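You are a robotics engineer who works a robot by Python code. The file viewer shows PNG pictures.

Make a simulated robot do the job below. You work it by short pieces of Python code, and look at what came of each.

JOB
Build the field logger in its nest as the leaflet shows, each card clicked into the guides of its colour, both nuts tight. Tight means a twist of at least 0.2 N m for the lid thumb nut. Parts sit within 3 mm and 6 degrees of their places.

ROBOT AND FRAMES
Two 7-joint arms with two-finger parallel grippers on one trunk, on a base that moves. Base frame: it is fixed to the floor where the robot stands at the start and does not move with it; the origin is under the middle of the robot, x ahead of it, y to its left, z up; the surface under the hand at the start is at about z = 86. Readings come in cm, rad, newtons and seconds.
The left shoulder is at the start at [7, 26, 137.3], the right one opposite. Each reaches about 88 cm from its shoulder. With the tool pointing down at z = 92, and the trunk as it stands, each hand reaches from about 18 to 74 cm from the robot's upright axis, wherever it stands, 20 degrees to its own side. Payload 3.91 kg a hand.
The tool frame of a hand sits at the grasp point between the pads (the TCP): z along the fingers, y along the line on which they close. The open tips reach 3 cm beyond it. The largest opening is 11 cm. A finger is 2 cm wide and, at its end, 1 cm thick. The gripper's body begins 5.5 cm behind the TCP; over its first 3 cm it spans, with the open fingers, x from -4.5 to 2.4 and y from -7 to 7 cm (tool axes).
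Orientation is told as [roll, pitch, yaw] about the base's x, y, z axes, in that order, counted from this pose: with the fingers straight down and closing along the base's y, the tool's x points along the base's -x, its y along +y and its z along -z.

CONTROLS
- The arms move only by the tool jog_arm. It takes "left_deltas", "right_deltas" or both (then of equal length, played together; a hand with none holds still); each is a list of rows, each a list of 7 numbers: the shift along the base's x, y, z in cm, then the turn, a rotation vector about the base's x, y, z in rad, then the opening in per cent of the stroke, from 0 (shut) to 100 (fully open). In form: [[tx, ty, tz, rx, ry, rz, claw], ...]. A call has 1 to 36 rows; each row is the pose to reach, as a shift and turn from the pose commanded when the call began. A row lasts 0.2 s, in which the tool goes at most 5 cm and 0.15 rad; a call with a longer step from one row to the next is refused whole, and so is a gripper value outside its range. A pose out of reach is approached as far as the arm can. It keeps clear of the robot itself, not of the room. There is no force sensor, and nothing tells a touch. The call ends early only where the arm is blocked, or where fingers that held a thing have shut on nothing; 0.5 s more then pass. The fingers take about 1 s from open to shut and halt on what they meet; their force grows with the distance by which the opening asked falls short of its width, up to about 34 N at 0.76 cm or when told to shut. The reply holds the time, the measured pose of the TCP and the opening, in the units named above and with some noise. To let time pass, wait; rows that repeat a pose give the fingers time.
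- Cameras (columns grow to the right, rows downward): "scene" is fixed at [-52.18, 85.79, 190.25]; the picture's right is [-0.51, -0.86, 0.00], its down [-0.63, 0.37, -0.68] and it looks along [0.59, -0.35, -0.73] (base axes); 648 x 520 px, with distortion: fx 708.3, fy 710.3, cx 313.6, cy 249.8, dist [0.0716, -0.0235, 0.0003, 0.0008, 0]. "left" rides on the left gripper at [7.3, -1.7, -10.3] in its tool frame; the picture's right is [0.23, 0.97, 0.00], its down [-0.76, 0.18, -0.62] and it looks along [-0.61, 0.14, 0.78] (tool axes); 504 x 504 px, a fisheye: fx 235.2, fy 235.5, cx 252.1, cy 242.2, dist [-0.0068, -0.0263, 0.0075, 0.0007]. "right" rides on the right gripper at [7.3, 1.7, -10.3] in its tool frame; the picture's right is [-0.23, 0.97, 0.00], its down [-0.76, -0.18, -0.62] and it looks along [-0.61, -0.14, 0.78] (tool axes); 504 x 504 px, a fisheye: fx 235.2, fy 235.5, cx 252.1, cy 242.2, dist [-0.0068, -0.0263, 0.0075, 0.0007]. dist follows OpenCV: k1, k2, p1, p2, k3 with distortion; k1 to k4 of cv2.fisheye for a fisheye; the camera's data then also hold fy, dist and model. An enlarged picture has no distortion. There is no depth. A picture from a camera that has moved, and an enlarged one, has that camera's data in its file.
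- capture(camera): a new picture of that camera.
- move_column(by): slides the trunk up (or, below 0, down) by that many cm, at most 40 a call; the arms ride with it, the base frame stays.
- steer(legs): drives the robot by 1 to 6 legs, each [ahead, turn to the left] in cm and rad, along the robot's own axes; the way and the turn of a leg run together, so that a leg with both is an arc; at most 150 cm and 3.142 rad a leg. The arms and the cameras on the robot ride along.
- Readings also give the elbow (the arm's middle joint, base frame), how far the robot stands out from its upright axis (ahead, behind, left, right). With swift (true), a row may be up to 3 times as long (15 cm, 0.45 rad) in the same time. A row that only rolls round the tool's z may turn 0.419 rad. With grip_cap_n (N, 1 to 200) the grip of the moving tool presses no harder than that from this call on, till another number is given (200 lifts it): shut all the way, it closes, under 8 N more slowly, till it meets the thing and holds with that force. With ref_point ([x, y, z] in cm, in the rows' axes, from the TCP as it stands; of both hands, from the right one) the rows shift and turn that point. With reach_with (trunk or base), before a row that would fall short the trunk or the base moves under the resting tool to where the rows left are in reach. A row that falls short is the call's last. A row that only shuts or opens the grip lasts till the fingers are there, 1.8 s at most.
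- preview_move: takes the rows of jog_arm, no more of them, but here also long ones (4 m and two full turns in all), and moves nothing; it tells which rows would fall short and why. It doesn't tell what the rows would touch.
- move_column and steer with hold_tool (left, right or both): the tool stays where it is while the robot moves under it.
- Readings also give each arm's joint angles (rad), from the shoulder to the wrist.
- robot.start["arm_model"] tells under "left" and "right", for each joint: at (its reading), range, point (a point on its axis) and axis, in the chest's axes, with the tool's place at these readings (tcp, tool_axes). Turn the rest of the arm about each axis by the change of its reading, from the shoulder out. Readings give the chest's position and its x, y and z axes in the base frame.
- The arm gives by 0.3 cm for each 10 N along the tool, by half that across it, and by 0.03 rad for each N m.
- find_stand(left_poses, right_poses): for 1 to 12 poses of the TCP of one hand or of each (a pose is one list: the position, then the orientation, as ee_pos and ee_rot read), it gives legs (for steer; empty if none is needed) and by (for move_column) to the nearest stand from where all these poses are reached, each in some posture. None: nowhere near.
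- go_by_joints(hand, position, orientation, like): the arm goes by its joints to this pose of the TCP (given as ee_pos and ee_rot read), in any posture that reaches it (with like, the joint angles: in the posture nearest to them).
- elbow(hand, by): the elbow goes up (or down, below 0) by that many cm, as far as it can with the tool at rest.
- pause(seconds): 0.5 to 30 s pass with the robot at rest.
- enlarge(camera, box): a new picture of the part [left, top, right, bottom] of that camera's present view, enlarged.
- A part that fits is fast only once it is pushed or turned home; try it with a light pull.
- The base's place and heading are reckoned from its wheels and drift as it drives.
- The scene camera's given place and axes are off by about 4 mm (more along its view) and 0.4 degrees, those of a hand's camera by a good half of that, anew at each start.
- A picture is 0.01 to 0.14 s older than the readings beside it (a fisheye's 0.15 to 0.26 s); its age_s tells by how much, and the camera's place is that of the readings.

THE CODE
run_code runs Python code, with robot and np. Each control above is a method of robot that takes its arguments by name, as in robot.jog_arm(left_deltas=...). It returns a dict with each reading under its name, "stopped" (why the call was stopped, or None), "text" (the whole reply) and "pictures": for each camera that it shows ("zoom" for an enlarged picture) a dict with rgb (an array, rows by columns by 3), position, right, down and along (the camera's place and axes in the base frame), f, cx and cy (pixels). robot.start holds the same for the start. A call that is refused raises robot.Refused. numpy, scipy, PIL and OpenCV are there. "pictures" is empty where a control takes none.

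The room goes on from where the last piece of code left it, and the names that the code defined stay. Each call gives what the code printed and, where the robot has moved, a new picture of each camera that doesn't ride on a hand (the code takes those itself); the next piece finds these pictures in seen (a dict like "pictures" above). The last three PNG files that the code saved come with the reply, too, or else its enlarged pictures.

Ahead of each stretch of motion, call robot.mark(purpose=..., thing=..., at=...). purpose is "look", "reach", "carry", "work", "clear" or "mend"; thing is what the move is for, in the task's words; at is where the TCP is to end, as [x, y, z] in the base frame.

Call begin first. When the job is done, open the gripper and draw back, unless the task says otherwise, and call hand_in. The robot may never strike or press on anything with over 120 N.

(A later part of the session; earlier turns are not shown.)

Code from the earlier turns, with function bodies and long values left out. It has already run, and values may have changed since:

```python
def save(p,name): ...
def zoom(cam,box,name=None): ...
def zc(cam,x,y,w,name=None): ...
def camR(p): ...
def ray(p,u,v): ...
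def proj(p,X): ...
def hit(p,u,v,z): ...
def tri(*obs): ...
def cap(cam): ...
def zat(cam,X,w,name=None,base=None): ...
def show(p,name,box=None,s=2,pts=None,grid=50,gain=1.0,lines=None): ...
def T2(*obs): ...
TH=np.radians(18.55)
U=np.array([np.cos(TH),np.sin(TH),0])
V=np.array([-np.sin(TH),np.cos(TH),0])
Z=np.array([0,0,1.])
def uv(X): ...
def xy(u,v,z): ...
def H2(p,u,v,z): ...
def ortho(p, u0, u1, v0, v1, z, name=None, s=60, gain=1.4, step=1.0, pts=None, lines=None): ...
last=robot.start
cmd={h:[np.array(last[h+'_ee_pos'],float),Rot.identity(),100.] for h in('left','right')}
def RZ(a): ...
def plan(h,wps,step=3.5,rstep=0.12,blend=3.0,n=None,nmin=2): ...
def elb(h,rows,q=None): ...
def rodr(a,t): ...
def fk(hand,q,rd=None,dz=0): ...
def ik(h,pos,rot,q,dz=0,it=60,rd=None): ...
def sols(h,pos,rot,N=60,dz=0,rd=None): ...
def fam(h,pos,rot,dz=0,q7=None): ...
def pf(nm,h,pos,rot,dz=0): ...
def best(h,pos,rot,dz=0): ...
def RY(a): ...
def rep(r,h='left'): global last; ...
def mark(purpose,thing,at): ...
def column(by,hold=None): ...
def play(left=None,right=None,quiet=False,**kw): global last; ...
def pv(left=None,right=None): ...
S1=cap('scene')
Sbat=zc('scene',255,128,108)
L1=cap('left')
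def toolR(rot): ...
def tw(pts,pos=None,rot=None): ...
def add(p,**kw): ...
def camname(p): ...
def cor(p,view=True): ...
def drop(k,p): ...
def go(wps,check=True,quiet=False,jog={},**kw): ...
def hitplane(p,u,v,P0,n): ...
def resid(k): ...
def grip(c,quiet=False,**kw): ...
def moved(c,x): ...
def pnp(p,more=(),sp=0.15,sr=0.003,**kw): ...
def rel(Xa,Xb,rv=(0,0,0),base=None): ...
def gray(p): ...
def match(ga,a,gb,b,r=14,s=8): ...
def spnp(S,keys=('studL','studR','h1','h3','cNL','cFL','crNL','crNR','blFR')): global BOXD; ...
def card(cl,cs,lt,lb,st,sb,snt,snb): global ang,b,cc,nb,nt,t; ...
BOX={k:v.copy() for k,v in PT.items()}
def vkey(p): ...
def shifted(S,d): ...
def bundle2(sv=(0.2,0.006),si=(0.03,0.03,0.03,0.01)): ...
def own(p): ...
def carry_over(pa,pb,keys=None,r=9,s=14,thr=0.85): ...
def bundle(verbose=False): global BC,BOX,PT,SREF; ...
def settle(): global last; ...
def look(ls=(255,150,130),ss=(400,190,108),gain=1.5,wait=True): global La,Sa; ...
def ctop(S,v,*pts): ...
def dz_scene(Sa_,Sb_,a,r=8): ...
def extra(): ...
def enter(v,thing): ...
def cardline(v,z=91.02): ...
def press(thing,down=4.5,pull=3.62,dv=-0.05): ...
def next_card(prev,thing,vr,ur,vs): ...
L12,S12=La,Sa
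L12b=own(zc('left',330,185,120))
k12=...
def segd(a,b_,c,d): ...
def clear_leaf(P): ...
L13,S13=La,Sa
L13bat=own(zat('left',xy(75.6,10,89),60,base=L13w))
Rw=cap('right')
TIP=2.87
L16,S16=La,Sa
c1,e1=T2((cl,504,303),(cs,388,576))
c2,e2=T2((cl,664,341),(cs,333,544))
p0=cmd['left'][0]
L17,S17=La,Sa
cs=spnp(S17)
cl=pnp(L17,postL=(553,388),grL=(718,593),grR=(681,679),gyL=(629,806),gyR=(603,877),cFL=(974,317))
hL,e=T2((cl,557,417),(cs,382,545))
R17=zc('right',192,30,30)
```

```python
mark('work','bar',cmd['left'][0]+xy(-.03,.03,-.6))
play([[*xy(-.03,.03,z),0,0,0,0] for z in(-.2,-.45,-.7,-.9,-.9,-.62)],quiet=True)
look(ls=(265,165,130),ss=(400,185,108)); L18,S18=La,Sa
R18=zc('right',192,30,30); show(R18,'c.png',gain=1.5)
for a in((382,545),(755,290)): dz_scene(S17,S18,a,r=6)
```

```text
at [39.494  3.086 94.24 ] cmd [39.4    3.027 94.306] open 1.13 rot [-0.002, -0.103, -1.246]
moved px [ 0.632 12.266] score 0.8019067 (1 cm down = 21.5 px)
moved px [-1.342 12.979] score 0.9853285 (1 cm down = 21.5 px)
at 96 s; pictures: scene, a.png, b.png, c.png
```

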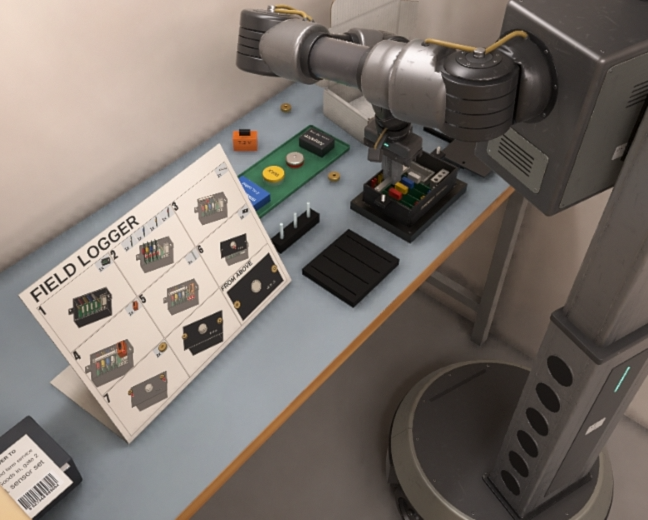

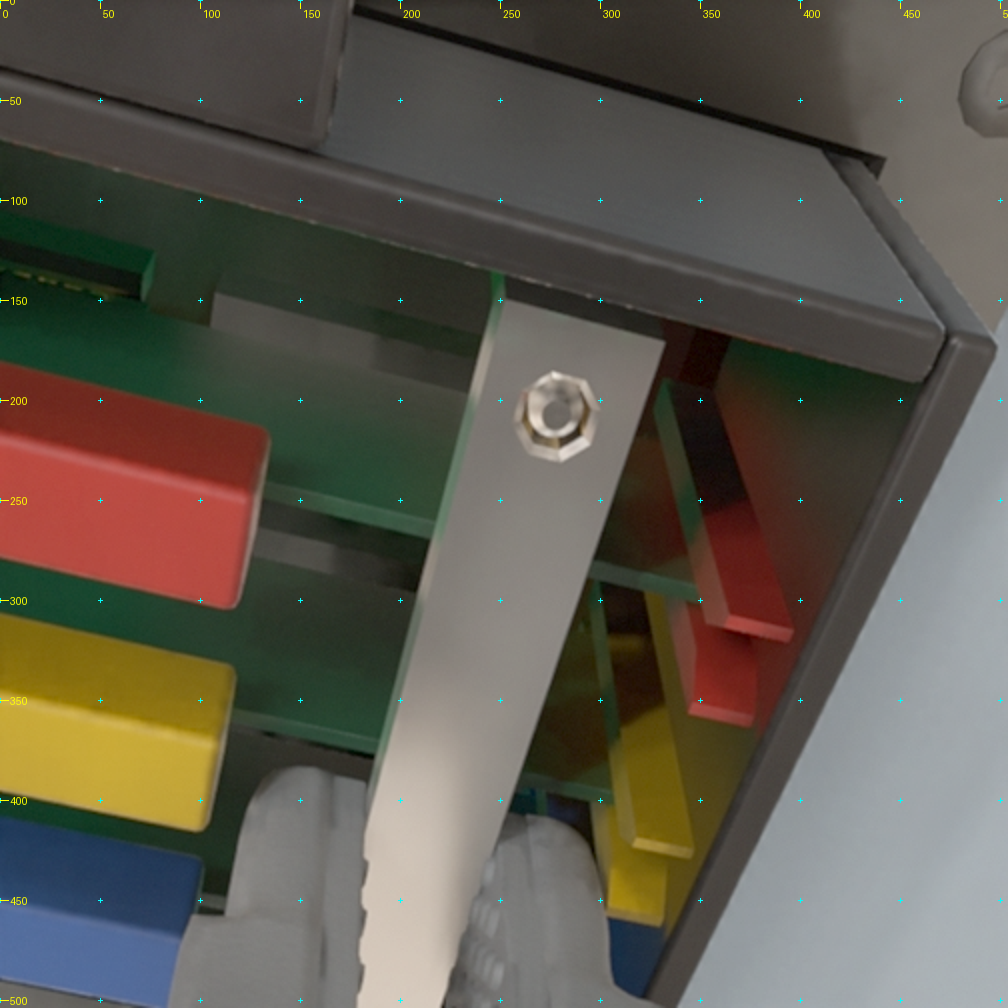

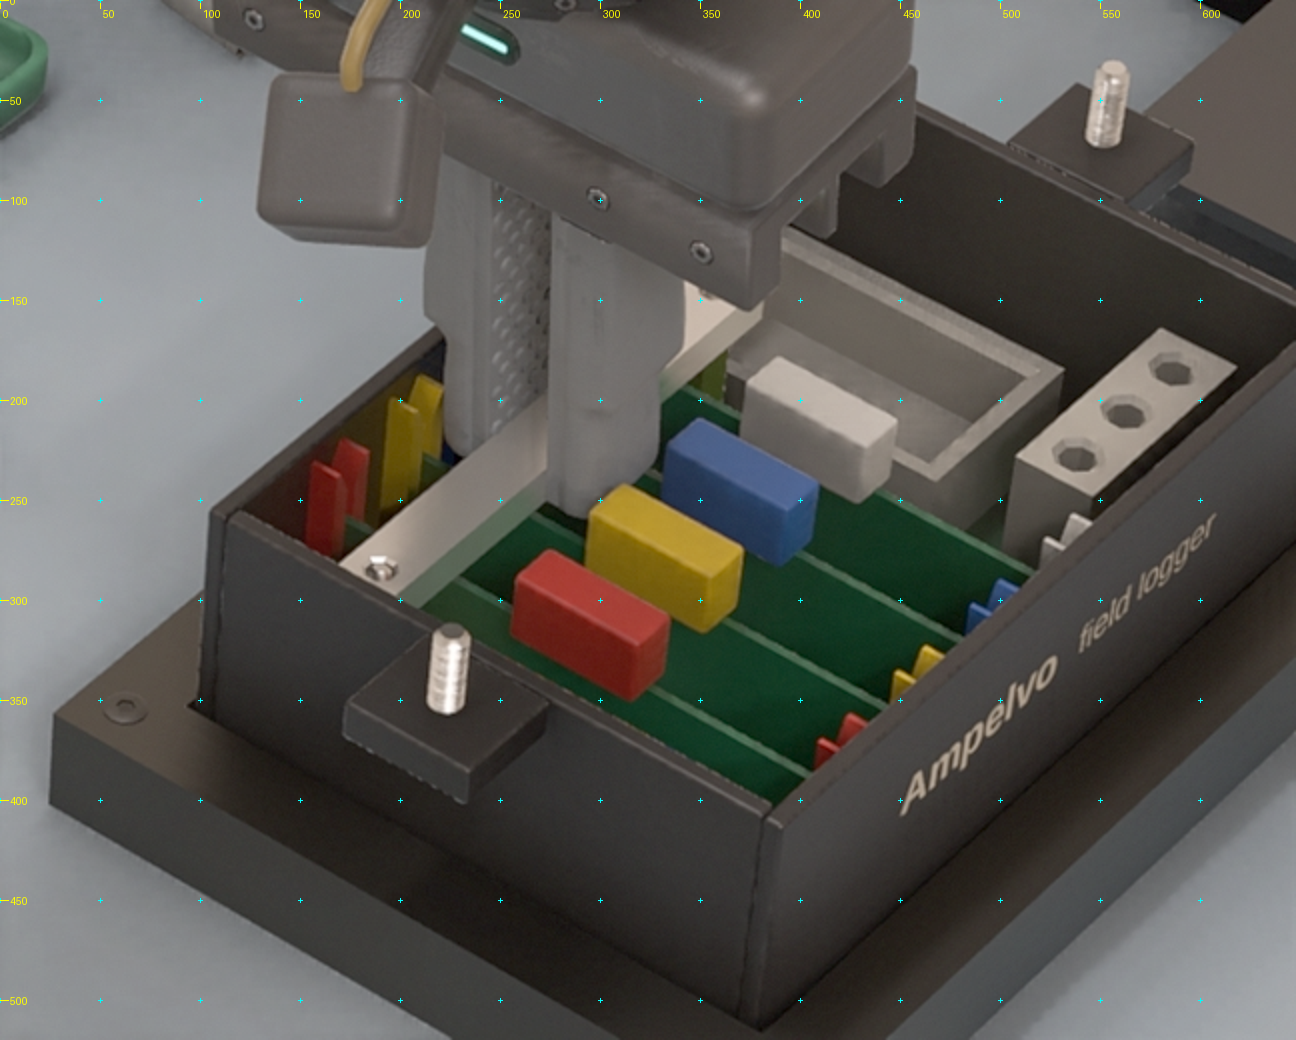

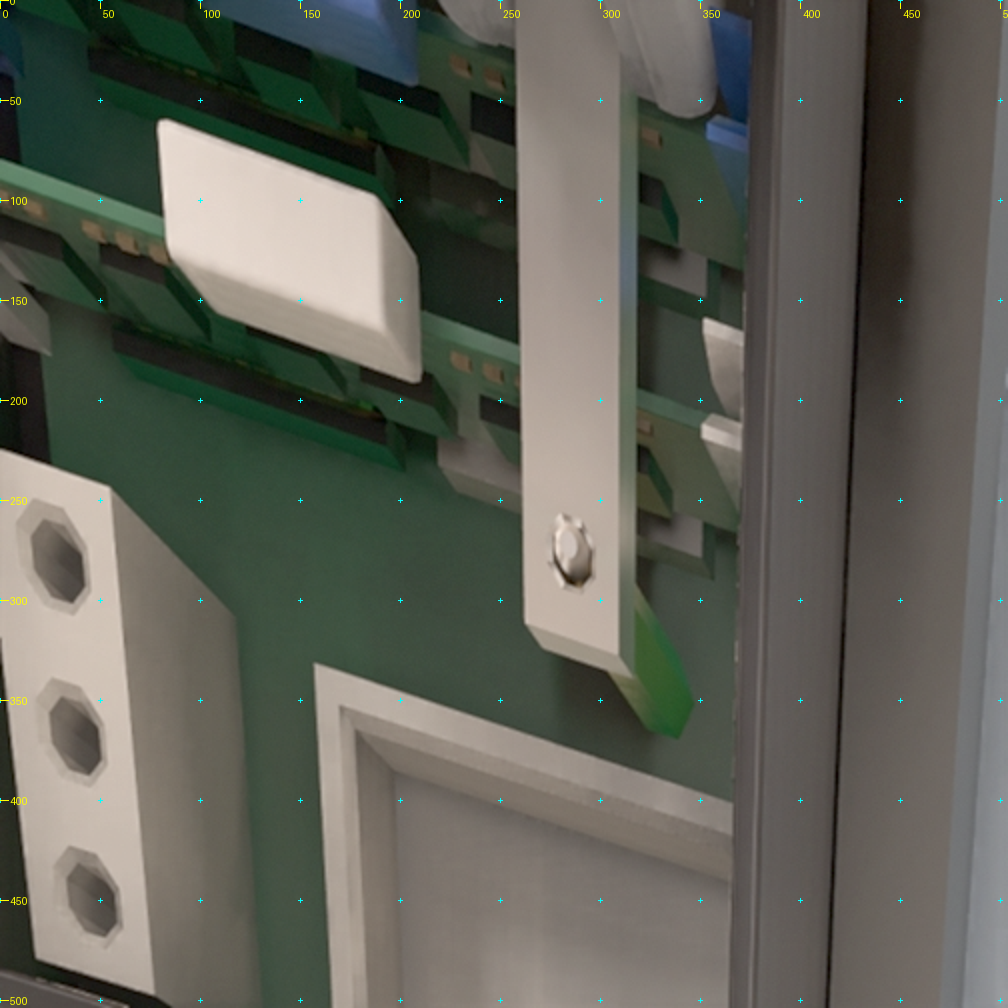

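```python
c=cor(Sbat); bl,br=H2(c,393,795,86.0),H2(c,675,795,86.0); ax=(bl-br)/np.linalg.norm(bl-br); n_=np.cross(ax,Z)
tl=hitplane(c,380,647,bl,n_); zt=tl[2]; print('len',np.linalg.norm(bl-br),'top z',zt,'yaw',np.degrees(np.arctan2(ax[1],ax[0])))
Cb=np.array([H2(c,*a,zt) for a in((380,647),(665,647),(392,551),(673,551))]); BATC=Cb.mean(0); print('centre',uv(BATC),'w',np.linalg.norm(Cb[0]-Cb[2]))
tb=H2(c,456,611,zt); tt=hitplane(c,453,560,tb,n_); print('tab top',tt[2],'tab len',np.linalg.norm(tb-H2(c,592,611,zt)),'tab half w',(BATC-tb)@n_,'tab ctr off',((tb+H2(c,592,611,zt))/2-BATC)@ax)
cl,clb=pnp(L12,more=[(L12b,dict(studR=(580,803),h3=(216,867),h2=(120,847),blFR=(284,832),blNR=(245,921),crNL=(49,609),crNR=(303,666),cFR=(692,228)))],**k12)
for a in((209,158),(463,223),(75,587),(291,637)): print('cradle mouth',uv(H2(clb,*a,89.155)))
for a in((217,179),(444,238),(88,580),(283,626)): print('cradle inner',uv(H2(clb,*a,88.95)))
x=H2(clb,283,626,88.95); print('floor',uv(hitplane(clb,262,587,x,U)),uv(hitplane(clb,262,587,x,V)))
BY=np.arctan2(ax[1],ax[0])
for yaw,tl_ in((BY+np.pi,0.12),(BY+np.pi,0.2)):
    RBt=RZ(yaw)*RY(tl_); PBt=BATC*[1,1,0]+Z*(zt+.25)+RBt.apply([0,0,TIP]); p0=cmd['left'][0]
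    wp=[(p0+xy(0,0,2),None,13.2),(p0+xy(0,0,6),None,15),(PBt+xy(-6,0,8),RBt,25),(PBt+Z*3,RBt,25)]
    rows=plan('left',wp,step=3.6,blend=3); pv(rows); q,e,er=elb('left',rows)[-1]; print(q,uv(e),er,uv(fk('left',q)[0][4:]))
    pts=[[x,y,z] for x,y in((2.4,6.5),(2.4,-6.5),(9.3,-3.4),(9.3,0)) for z in((-5.5,-11) if x<5 else (-9,-13))]
    print('max u of hand',uv(tw(pts,PBt,RBt))[:,0])
show(L13bat,'a.png',gain=1.3)
```

```text
len 5.390347748013871 top z 89.558311213967 yaw 59.52888154355236
centre [74.666 10.675 89.558] w 2.9189722850953204
tab top 90.75913709256429 tab len 2.5697966379734183 tab half w 0.3733095008733176 tab ctr off 0.04224912180820482
pnp left shift uv [-0.032 -0.164 -0.04 ] rot [-2.068  4.303 -0.734] res [-1.5 -0.1  1.3 -0.4 -0.7 -0.5  0.6  0.4 -0.4  0.5  1.5 -1.1  0.3  2.8 -1.2 -0.1  1.2 -0.4  0.7  0.1 -1.1 -0.9 -0.9 -0.3  0.4  1.1  0.3  0.9 -0.3 -0.9  0.7
 -0.  -1.  -0.4]
cradle mouth [41.043 -3.518 89.155]
cradle mouth [41.085 -6.929 89.155]
cradle mouth [35.364 -3.564 89.155]
cradle mouth [35.342 -6.942 89.155]
cradle inner [40.827 -3.747 88.95 ]
cradle inner [40.851 -6.849 88.95 ]
cradle inner [35.437 -3.765 88.95 ]
cradle inner [35.407 -6.838 88.95 ]
floor [35.407 -6.858 87.404] [35.425 -6.838 87.458]
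preview: every row is in reach
[ 1.542  0.305 -2.195  0.811 -1.075  0.281  0.084] [ 52.623  19.219 130.88 ] 3.425878002959633e-14 [[ 70.389   7.041 121.704]
 [ 72.776   8.876 114.558]
 [ 73.264   9.311 109.097]]
max u of hand [79.971 79.473 71.445 70.948 78.334 77.972 80.563 80.202]
preview: every row is in reach
[ 1.552  0.311 -2.188  0.894 -1.081  0.164  0.146] [ 52.664  19.411 131.251] 1.6247554767217902e-14 [[ 69.286   6.089 121.535]
 [ 71.472   7.743 114.281]
 [ 72.288   8.463 108.89 ]]
max u of hand [79.449 78.624 70.923 70.098 77.537 76.937 79.766 79.166]
at 96 s; pictures: scene, a.png
```

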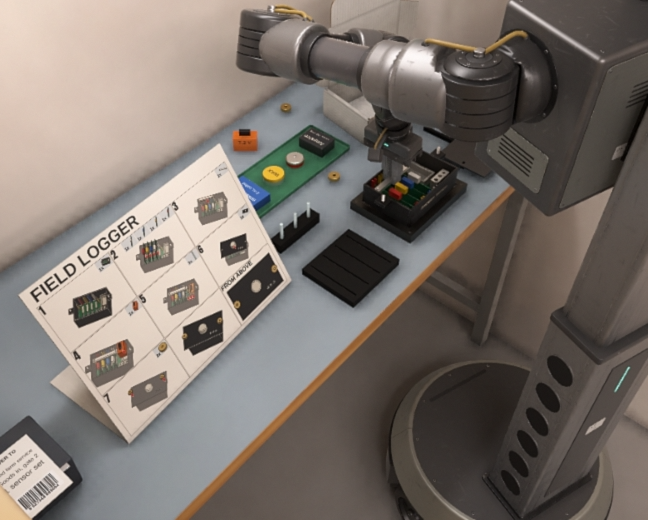

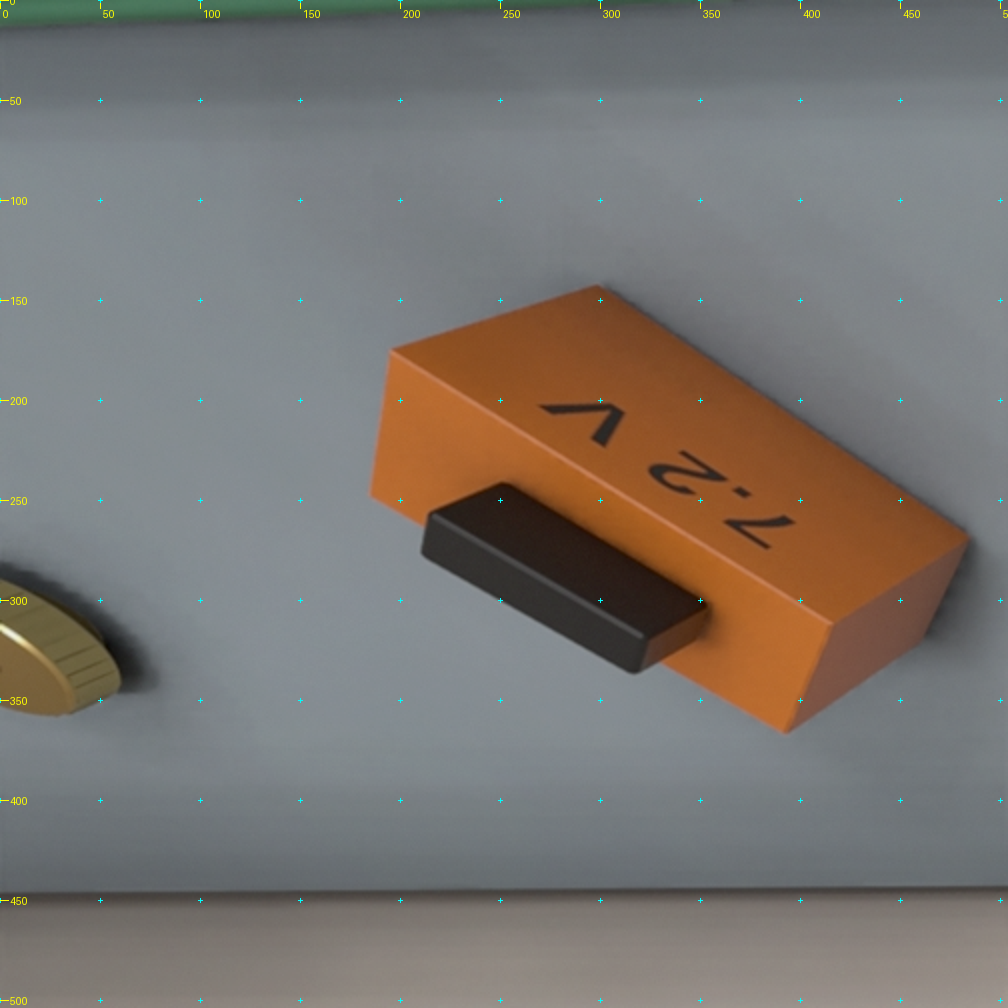

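```python
show(S1,'a.png',box=(260,0,460,160),s=6,grid=20,gain=1.2); show(Rw,'b.png',box=(200,20,440,280),s=4.5,grid=20,gain=1.2); show(L1,'c.png',s=2,gain=1.2)
```

```text
at 96 s; pictures: a.png, b.png, c.png
```

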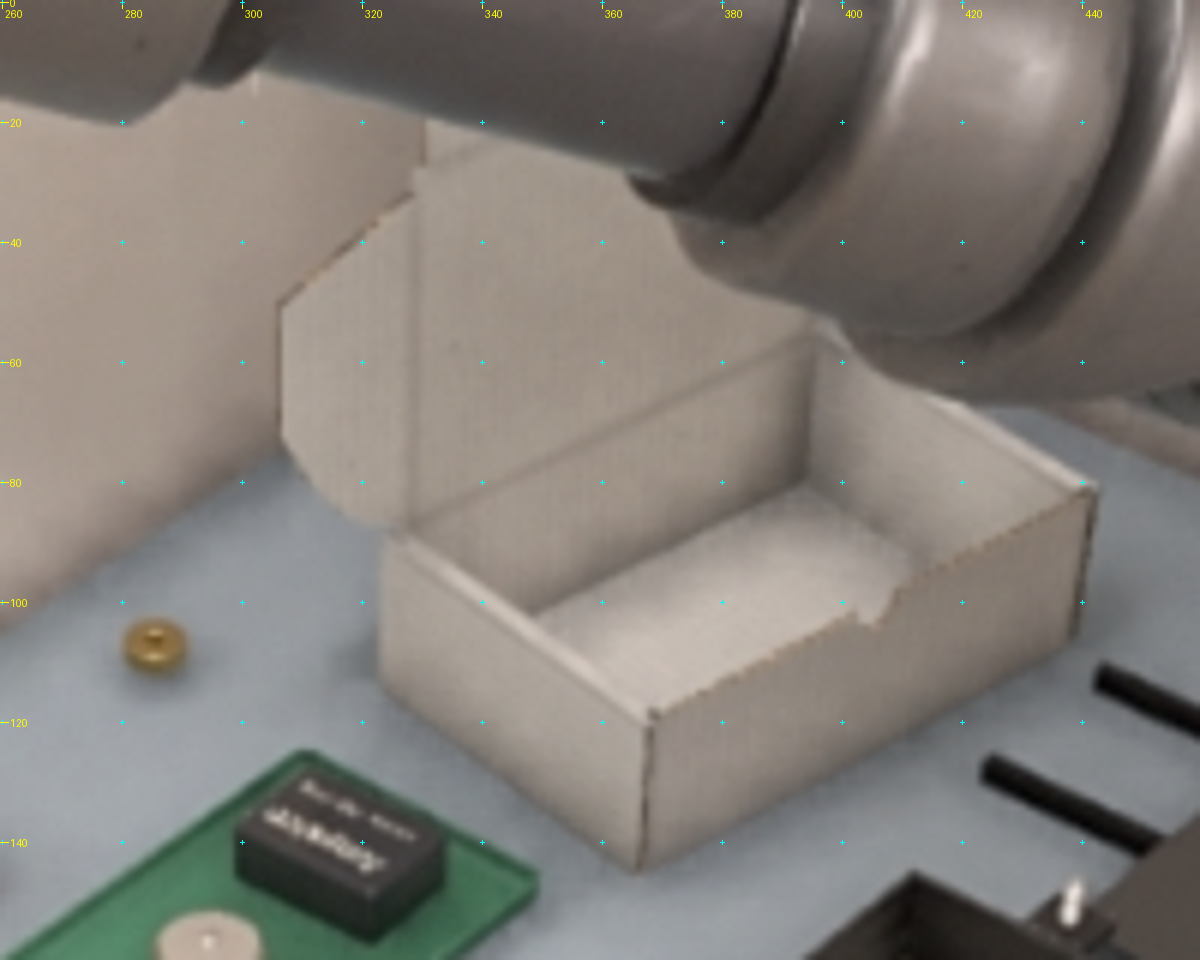

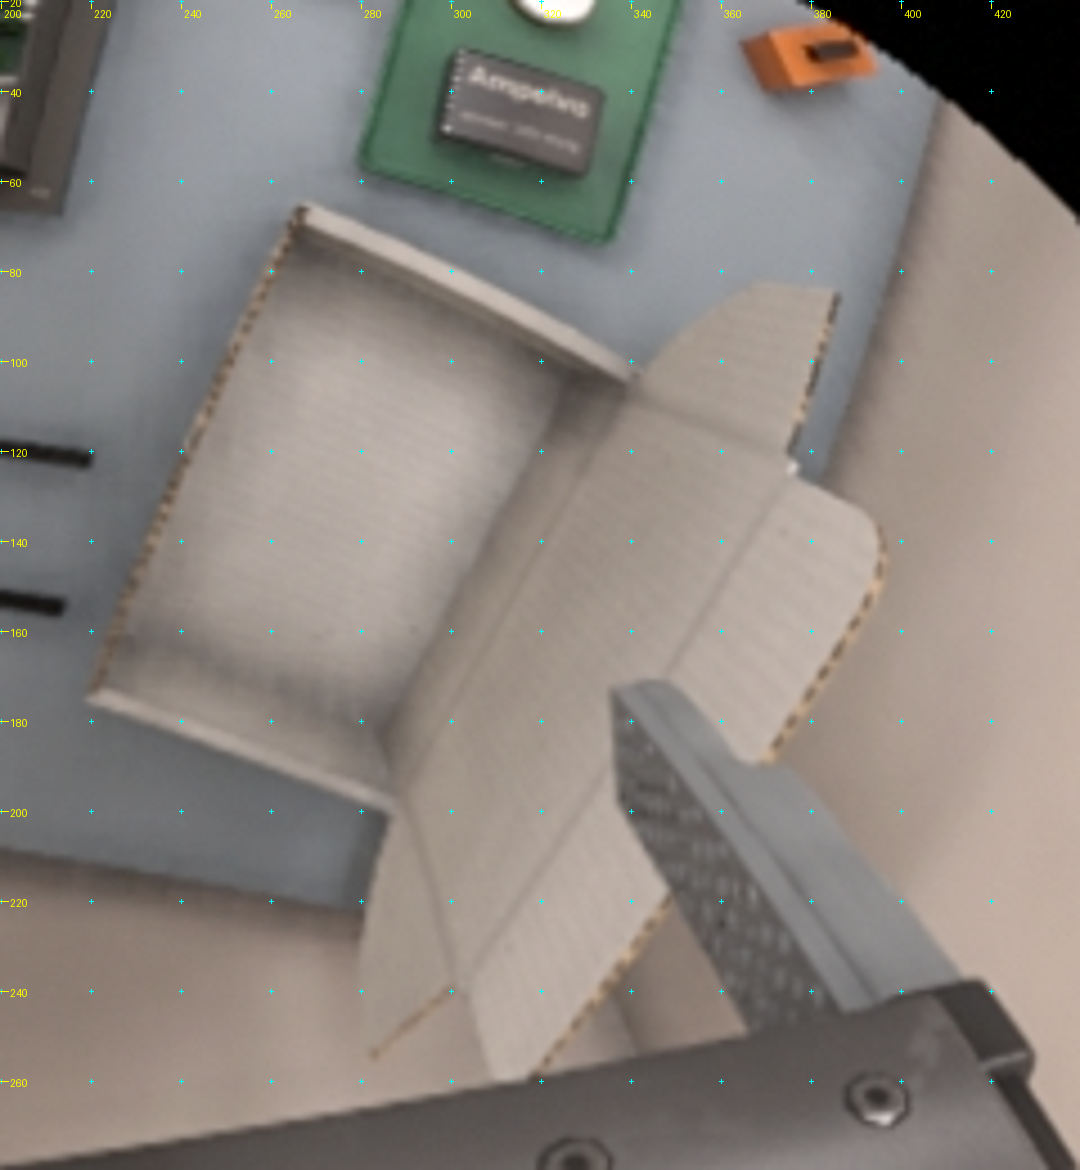

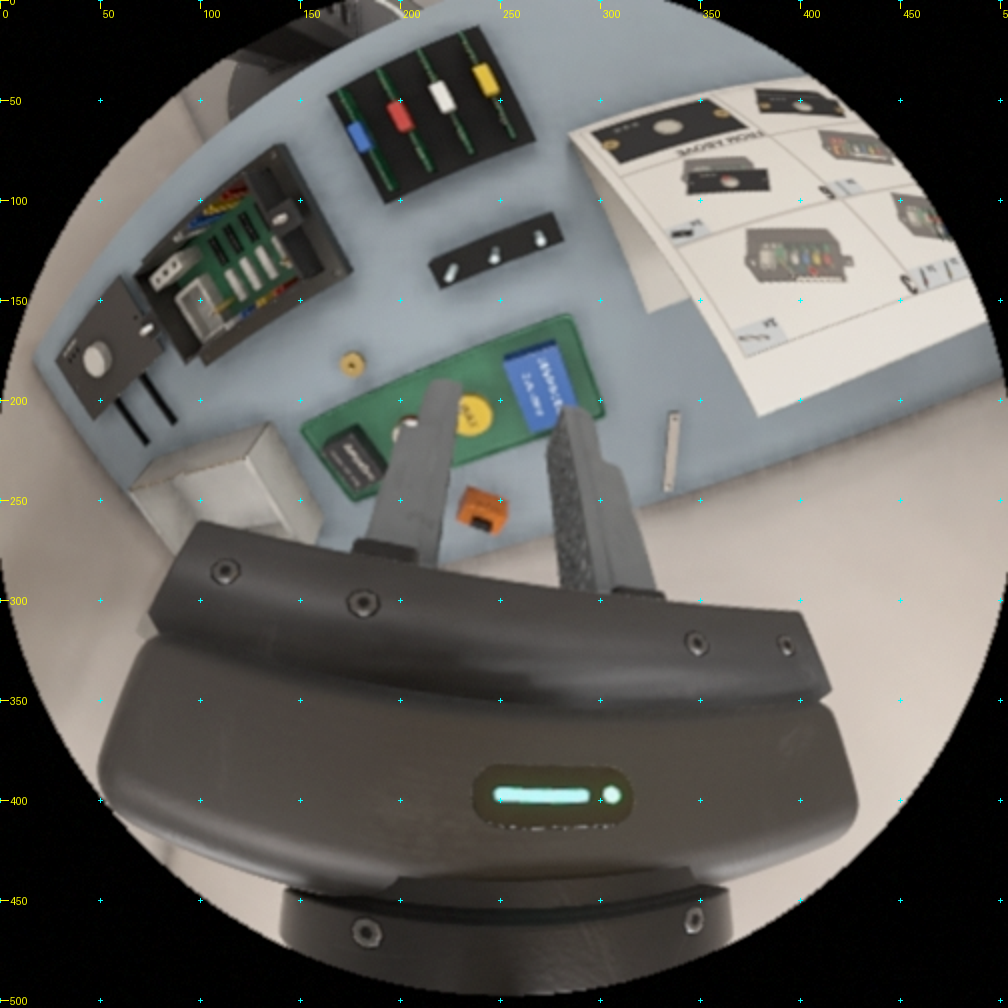

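```python
a_,b_=cor(S1),cor(Rw)
FL={}
for k,s_,r_ in(('tip top',(306.3,50.5),(386,84.3)),('tip low',(306.3,71.5),(367.5,82.5)),('root top',(328.5,31.5),(375,121.5)),('hinge',(326,88.5),(341,103.5)),('front top',(368.5,118.5),(267,65.5)),('lid corner',(329,28.5),(376,124))):
    X,e=tri((a_,*s_),(b_,*r_)); FL[k]=X; print(k,uv(X),e)
N2=H2(cor(Sbat),1019,258,87.3); print('nut2',uv(N2))
print('carton foot',uv(hit(a_,323.5,114,86)),uv(hit(a_,366,145,86)))
c=cor(L13); print('wall',uv(H2(c,100,893,86.1)),uv(H2(c,900,888,86.1)),uv(H2(cor(L13bat),50,893,86.1)))
```

```text
tip top [ 69.808  -5.013 105.688] [0.058 0.058]
tip low [ 69.728  -5.155 100.26 ] [0.172 0.172]
root top [ 68.846 -11.306 107.818] [0.07 0.07]
hinge [ 68.723 -10.544  93.643] [0.116 0.116]
front top [53.866 -7.728 93.86 ] [0.063 0.063]
lid corner [ 68.868 -11.561 108.378] [0.013 0.013]
nut2 [77.136 -5.694 87.3  ]
carton foot [ 69.34  -10.658  86.   ] [54.221 -8.09  86.   ]
wall [83.739 26.952 86.1  ] [83.724 42.332 86.1  ] [ 83.802 -13.043  86.1  ]
at 96 s; pictures: none, as the robot has not moved
```

```python
mark('clear','bar',cmd['left'][0]+Z*4)
play([[*xy(-0.04,0,0),0,0,0,13.5]]*2,quiet=True); print(last['left_opening']); assert last['left_opening']>1.35
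BATC=T2((cor(Sbat),380,647),(cor(L13bat),833,624))[0]*.5+T2((cor(Sbat),673,551),(cor(L13bat),371,494))[0]*.5; print(uv(BATC))
RBt=RZ(BY+np.pi)*RY(0.1); PBt=BATC+Z*.25+RBt.apply([0,0,TIP]); p0=cmd['left'][0]
mark('reach','battery',PBt)
go([(p0+xy(-.03,0,2),None,13.5),(p0+xy(0,0,6),None,15),(PBt+xy(-6,0,8),RBt,22),(PBt+Z*2.5,RBt,22)],step=3.6,blend=3)
look(ls=(255,185,130),ss=(400,185,108)); L19,S19=La,Sa; L19w=own(cap('left')); show(L19w,'c.png',s=1.5)
```

```text
1.5
[75.241 10.143 89.044]
stopped None | t 99.8 | uv [75.254 10.009 94.67 ] cmd [75.024  9.955 94.649] rot [-0.002, 0.1, -2.101] cmd [ 0.     0.1   -2.103] open 2.42
   q [1.499, 0.244, -2.244, 0.663, -1.054, 0.375, 0.038] elbow [ 52.155  16.991 129.14 ] chest [0.01, 0.12, 133.83]
    left joints allow a turn about the tool's z of [3.316, -3.84]
at [75.257  9.987 94.71 ] cmd [75.024  9.955 94.649] open 2.42 rot [-0.002, 0.1, -2.101]
at 100 s; pictures: scene, a.png, b.png, c.png
```

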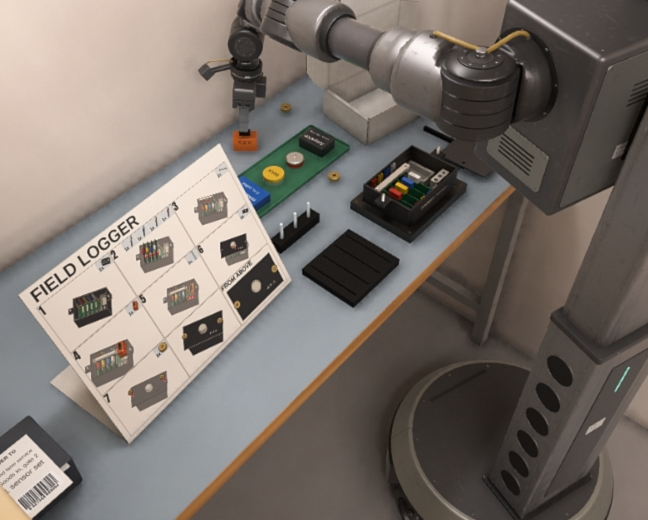

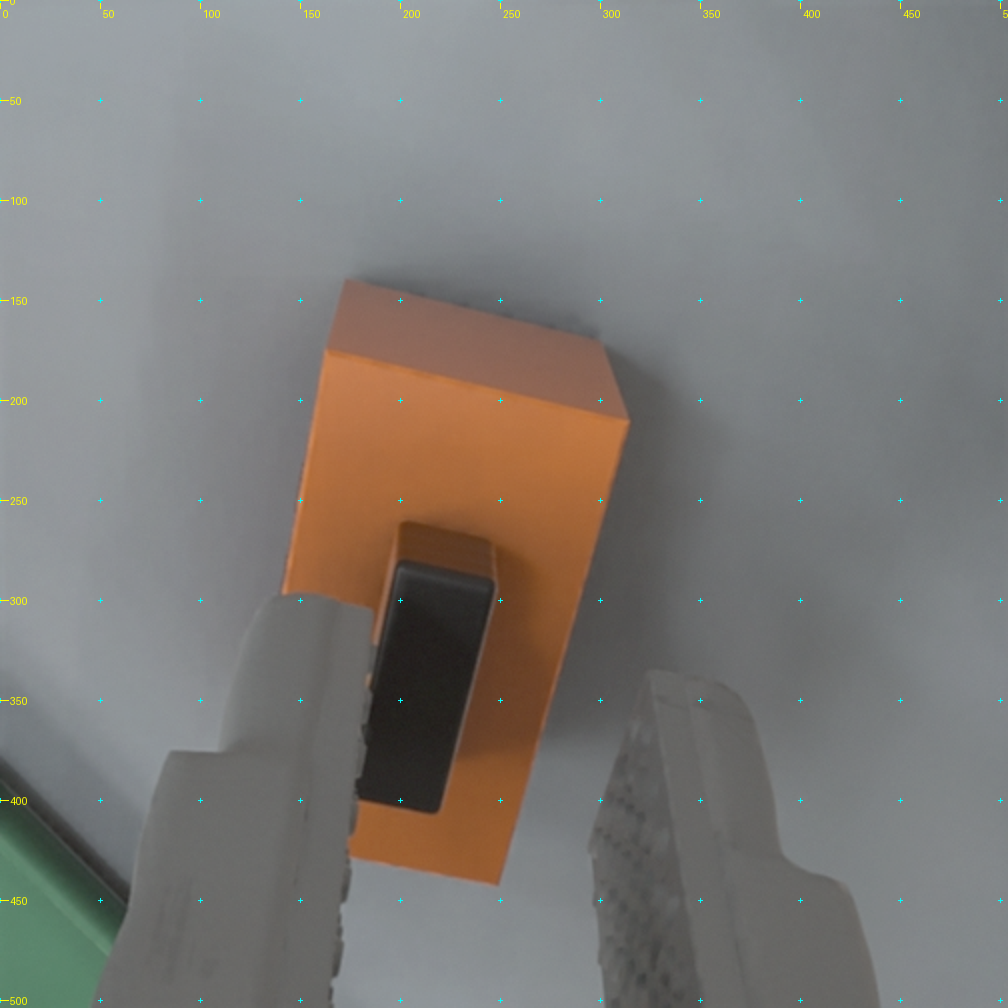

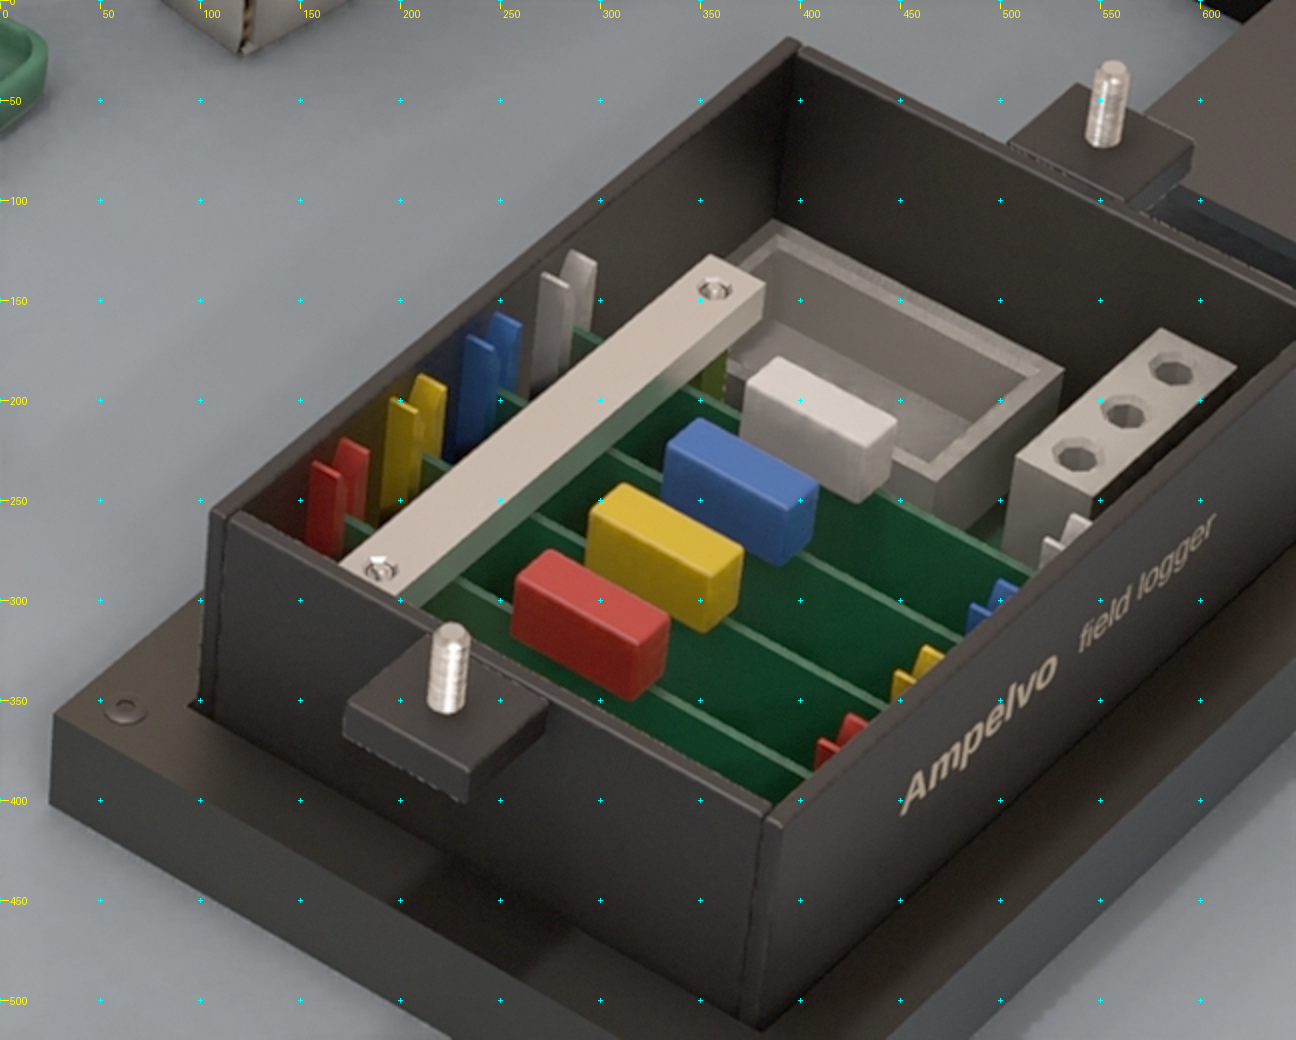

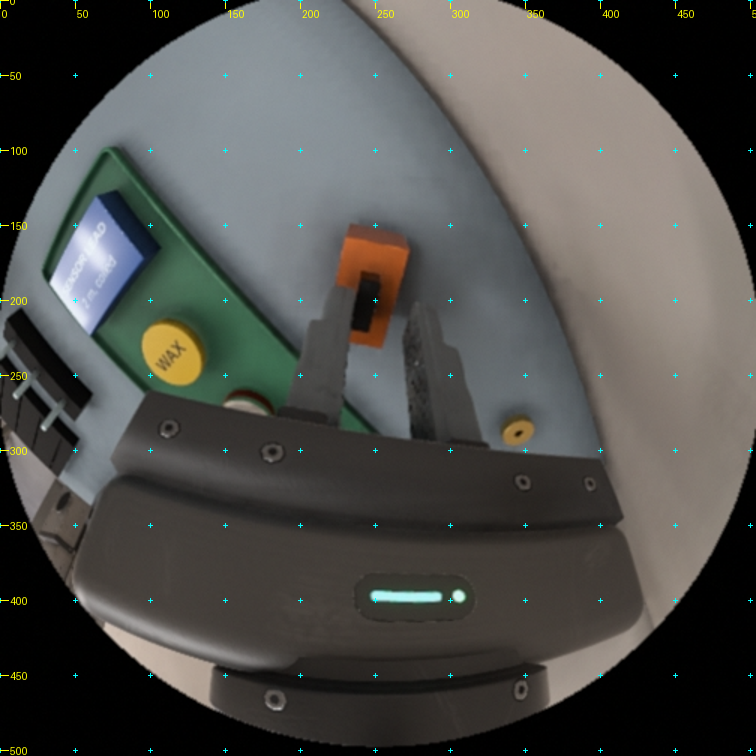

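```python
c=cor(L19); s_=cor(Sbat)
Q=[T2((c,*a),(s_,*b)) for a,b in(((326,349),(380,647)),((629,421),(392,551)),((499,885),(673,551)),((346,279),(393,795)))]
for X,e in Q: print(uv(X),e)
for z in(89.5,89.6,89.7):
    A,B,C=[H2(c,*a,z) for a in((326,349),(629,421),(499,885))]; print(z,uv((A+C)/2),np.linalg.norm(A-B),np.linalg.norm(B-C),np.degrees(np.arctan2(*(B-C)[[1,0]])),np.degrees(np.arctan2(*(A-B)[[1,0]]))-90)
L19n=own(zc('left',345,287,60)); show(L19n,'a.png',gain=1.3)
```

```text
[75.727 13.452 89.541] [0.067 0.067]
[77.688 11.193 89.497] [0.077 0.077]
[73.627  7.707 89.552] [0.084 0.084]
[75.744 13.46  85.986] [0.097 0.097]
89.5 [74.629 10.49  89.5  ] 3.0007532514557584 5.393220487131648 59.47352989800542 59.51363799163656
89.6 [74.655 10.522 89.6  ] 2.9818701916144392 5.3592821734277525 59.4735298980053 59.51363799163653
89.7 [74.68  10.553 89.7  ] 2.962987131773132 5.325343859723843 59.47352989800529 59.51363799163664
at 100 s; pictures: a.png
```

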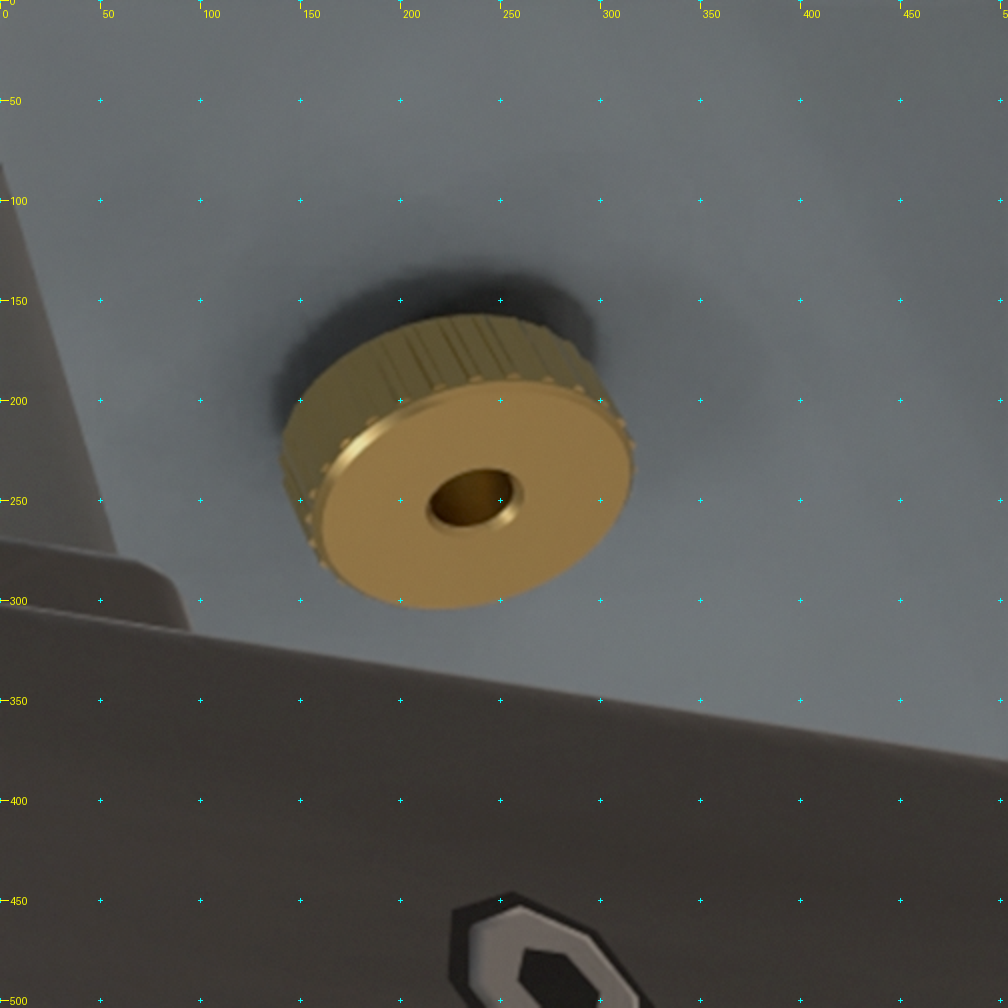

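```python
BATC=xy(74.63,10.49,89.5); PBt=BATC+Z*.25+RBt.apply([0,0,TIP])
mark('reach','battery',PBt)
go([(PBt+Z*1.5,RBt,22),(PBt,RBt,22)],step=0.9,blend=0.4,quiet=True); grip(0); assert .55<last['left_opening']<.95
L20=own(zc('left',255,185,130))
hov=rel(BATC,xy(38.27,-5.13,89.75+3.55),Z*(TH-BY))
mark('carry','battery',hov[0]-Z*2.3)
go([(PBt+xy(-.5,0,7),RBt),(xy(55,5,102.5),RZ(-.4)*RBt),(hov[0]*[1,1,0]+Z*102.5,hov[1]),hov],step=3.3,blend=2.5)
look(ls=(255,185,150),ss=(415,175,108)); L21,S21=La,Sa
R21=zc('right',187,42,44); show(R21,'c.png',gain=1.5)
```

```text
stopped None | t 102.3 | uv [74.439 10.283 92.67 ] cmd [74.414 10.302 92.606] rot [-0.002, 0.105, -2.099] cmd [ 0.     0.1   -2.103] open 0.94
   q [1.471, 0.262, -2.222, 0.696, -1.033, 0.326, 0.058] elbow [ 52.324  17.936 128.28 ] chest [-0.16, 0.02, 133.83]
    left joints allow a turn about the tool's z of [3.316, -3.665]
stopped None | t 106.4 | uv [37.779 -5.199 96.25 ] cmd [37.983 -5.13  96.406] rot [0.001, 0.102, -2.819] cmd [ 0.     0.1   -2.818] open 0.94
   q [1.578, 0.042, -2.051, 2.093, -1.218, -0.3, 0.771] elbow [ 50.578   9.43  132.65 ] chest [-0.03, -0.01, 133.84]
    left joints allow a turn about the tool's z of [3.84, -2.269]
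at [37.792 -5.192 96.27 ] cmd [37.983 -5.13  96.406] open 0.94 rot [0.001, 0.102, -2.819]
at 107 s; pictures: scene, a.png, b.png, c.png
```

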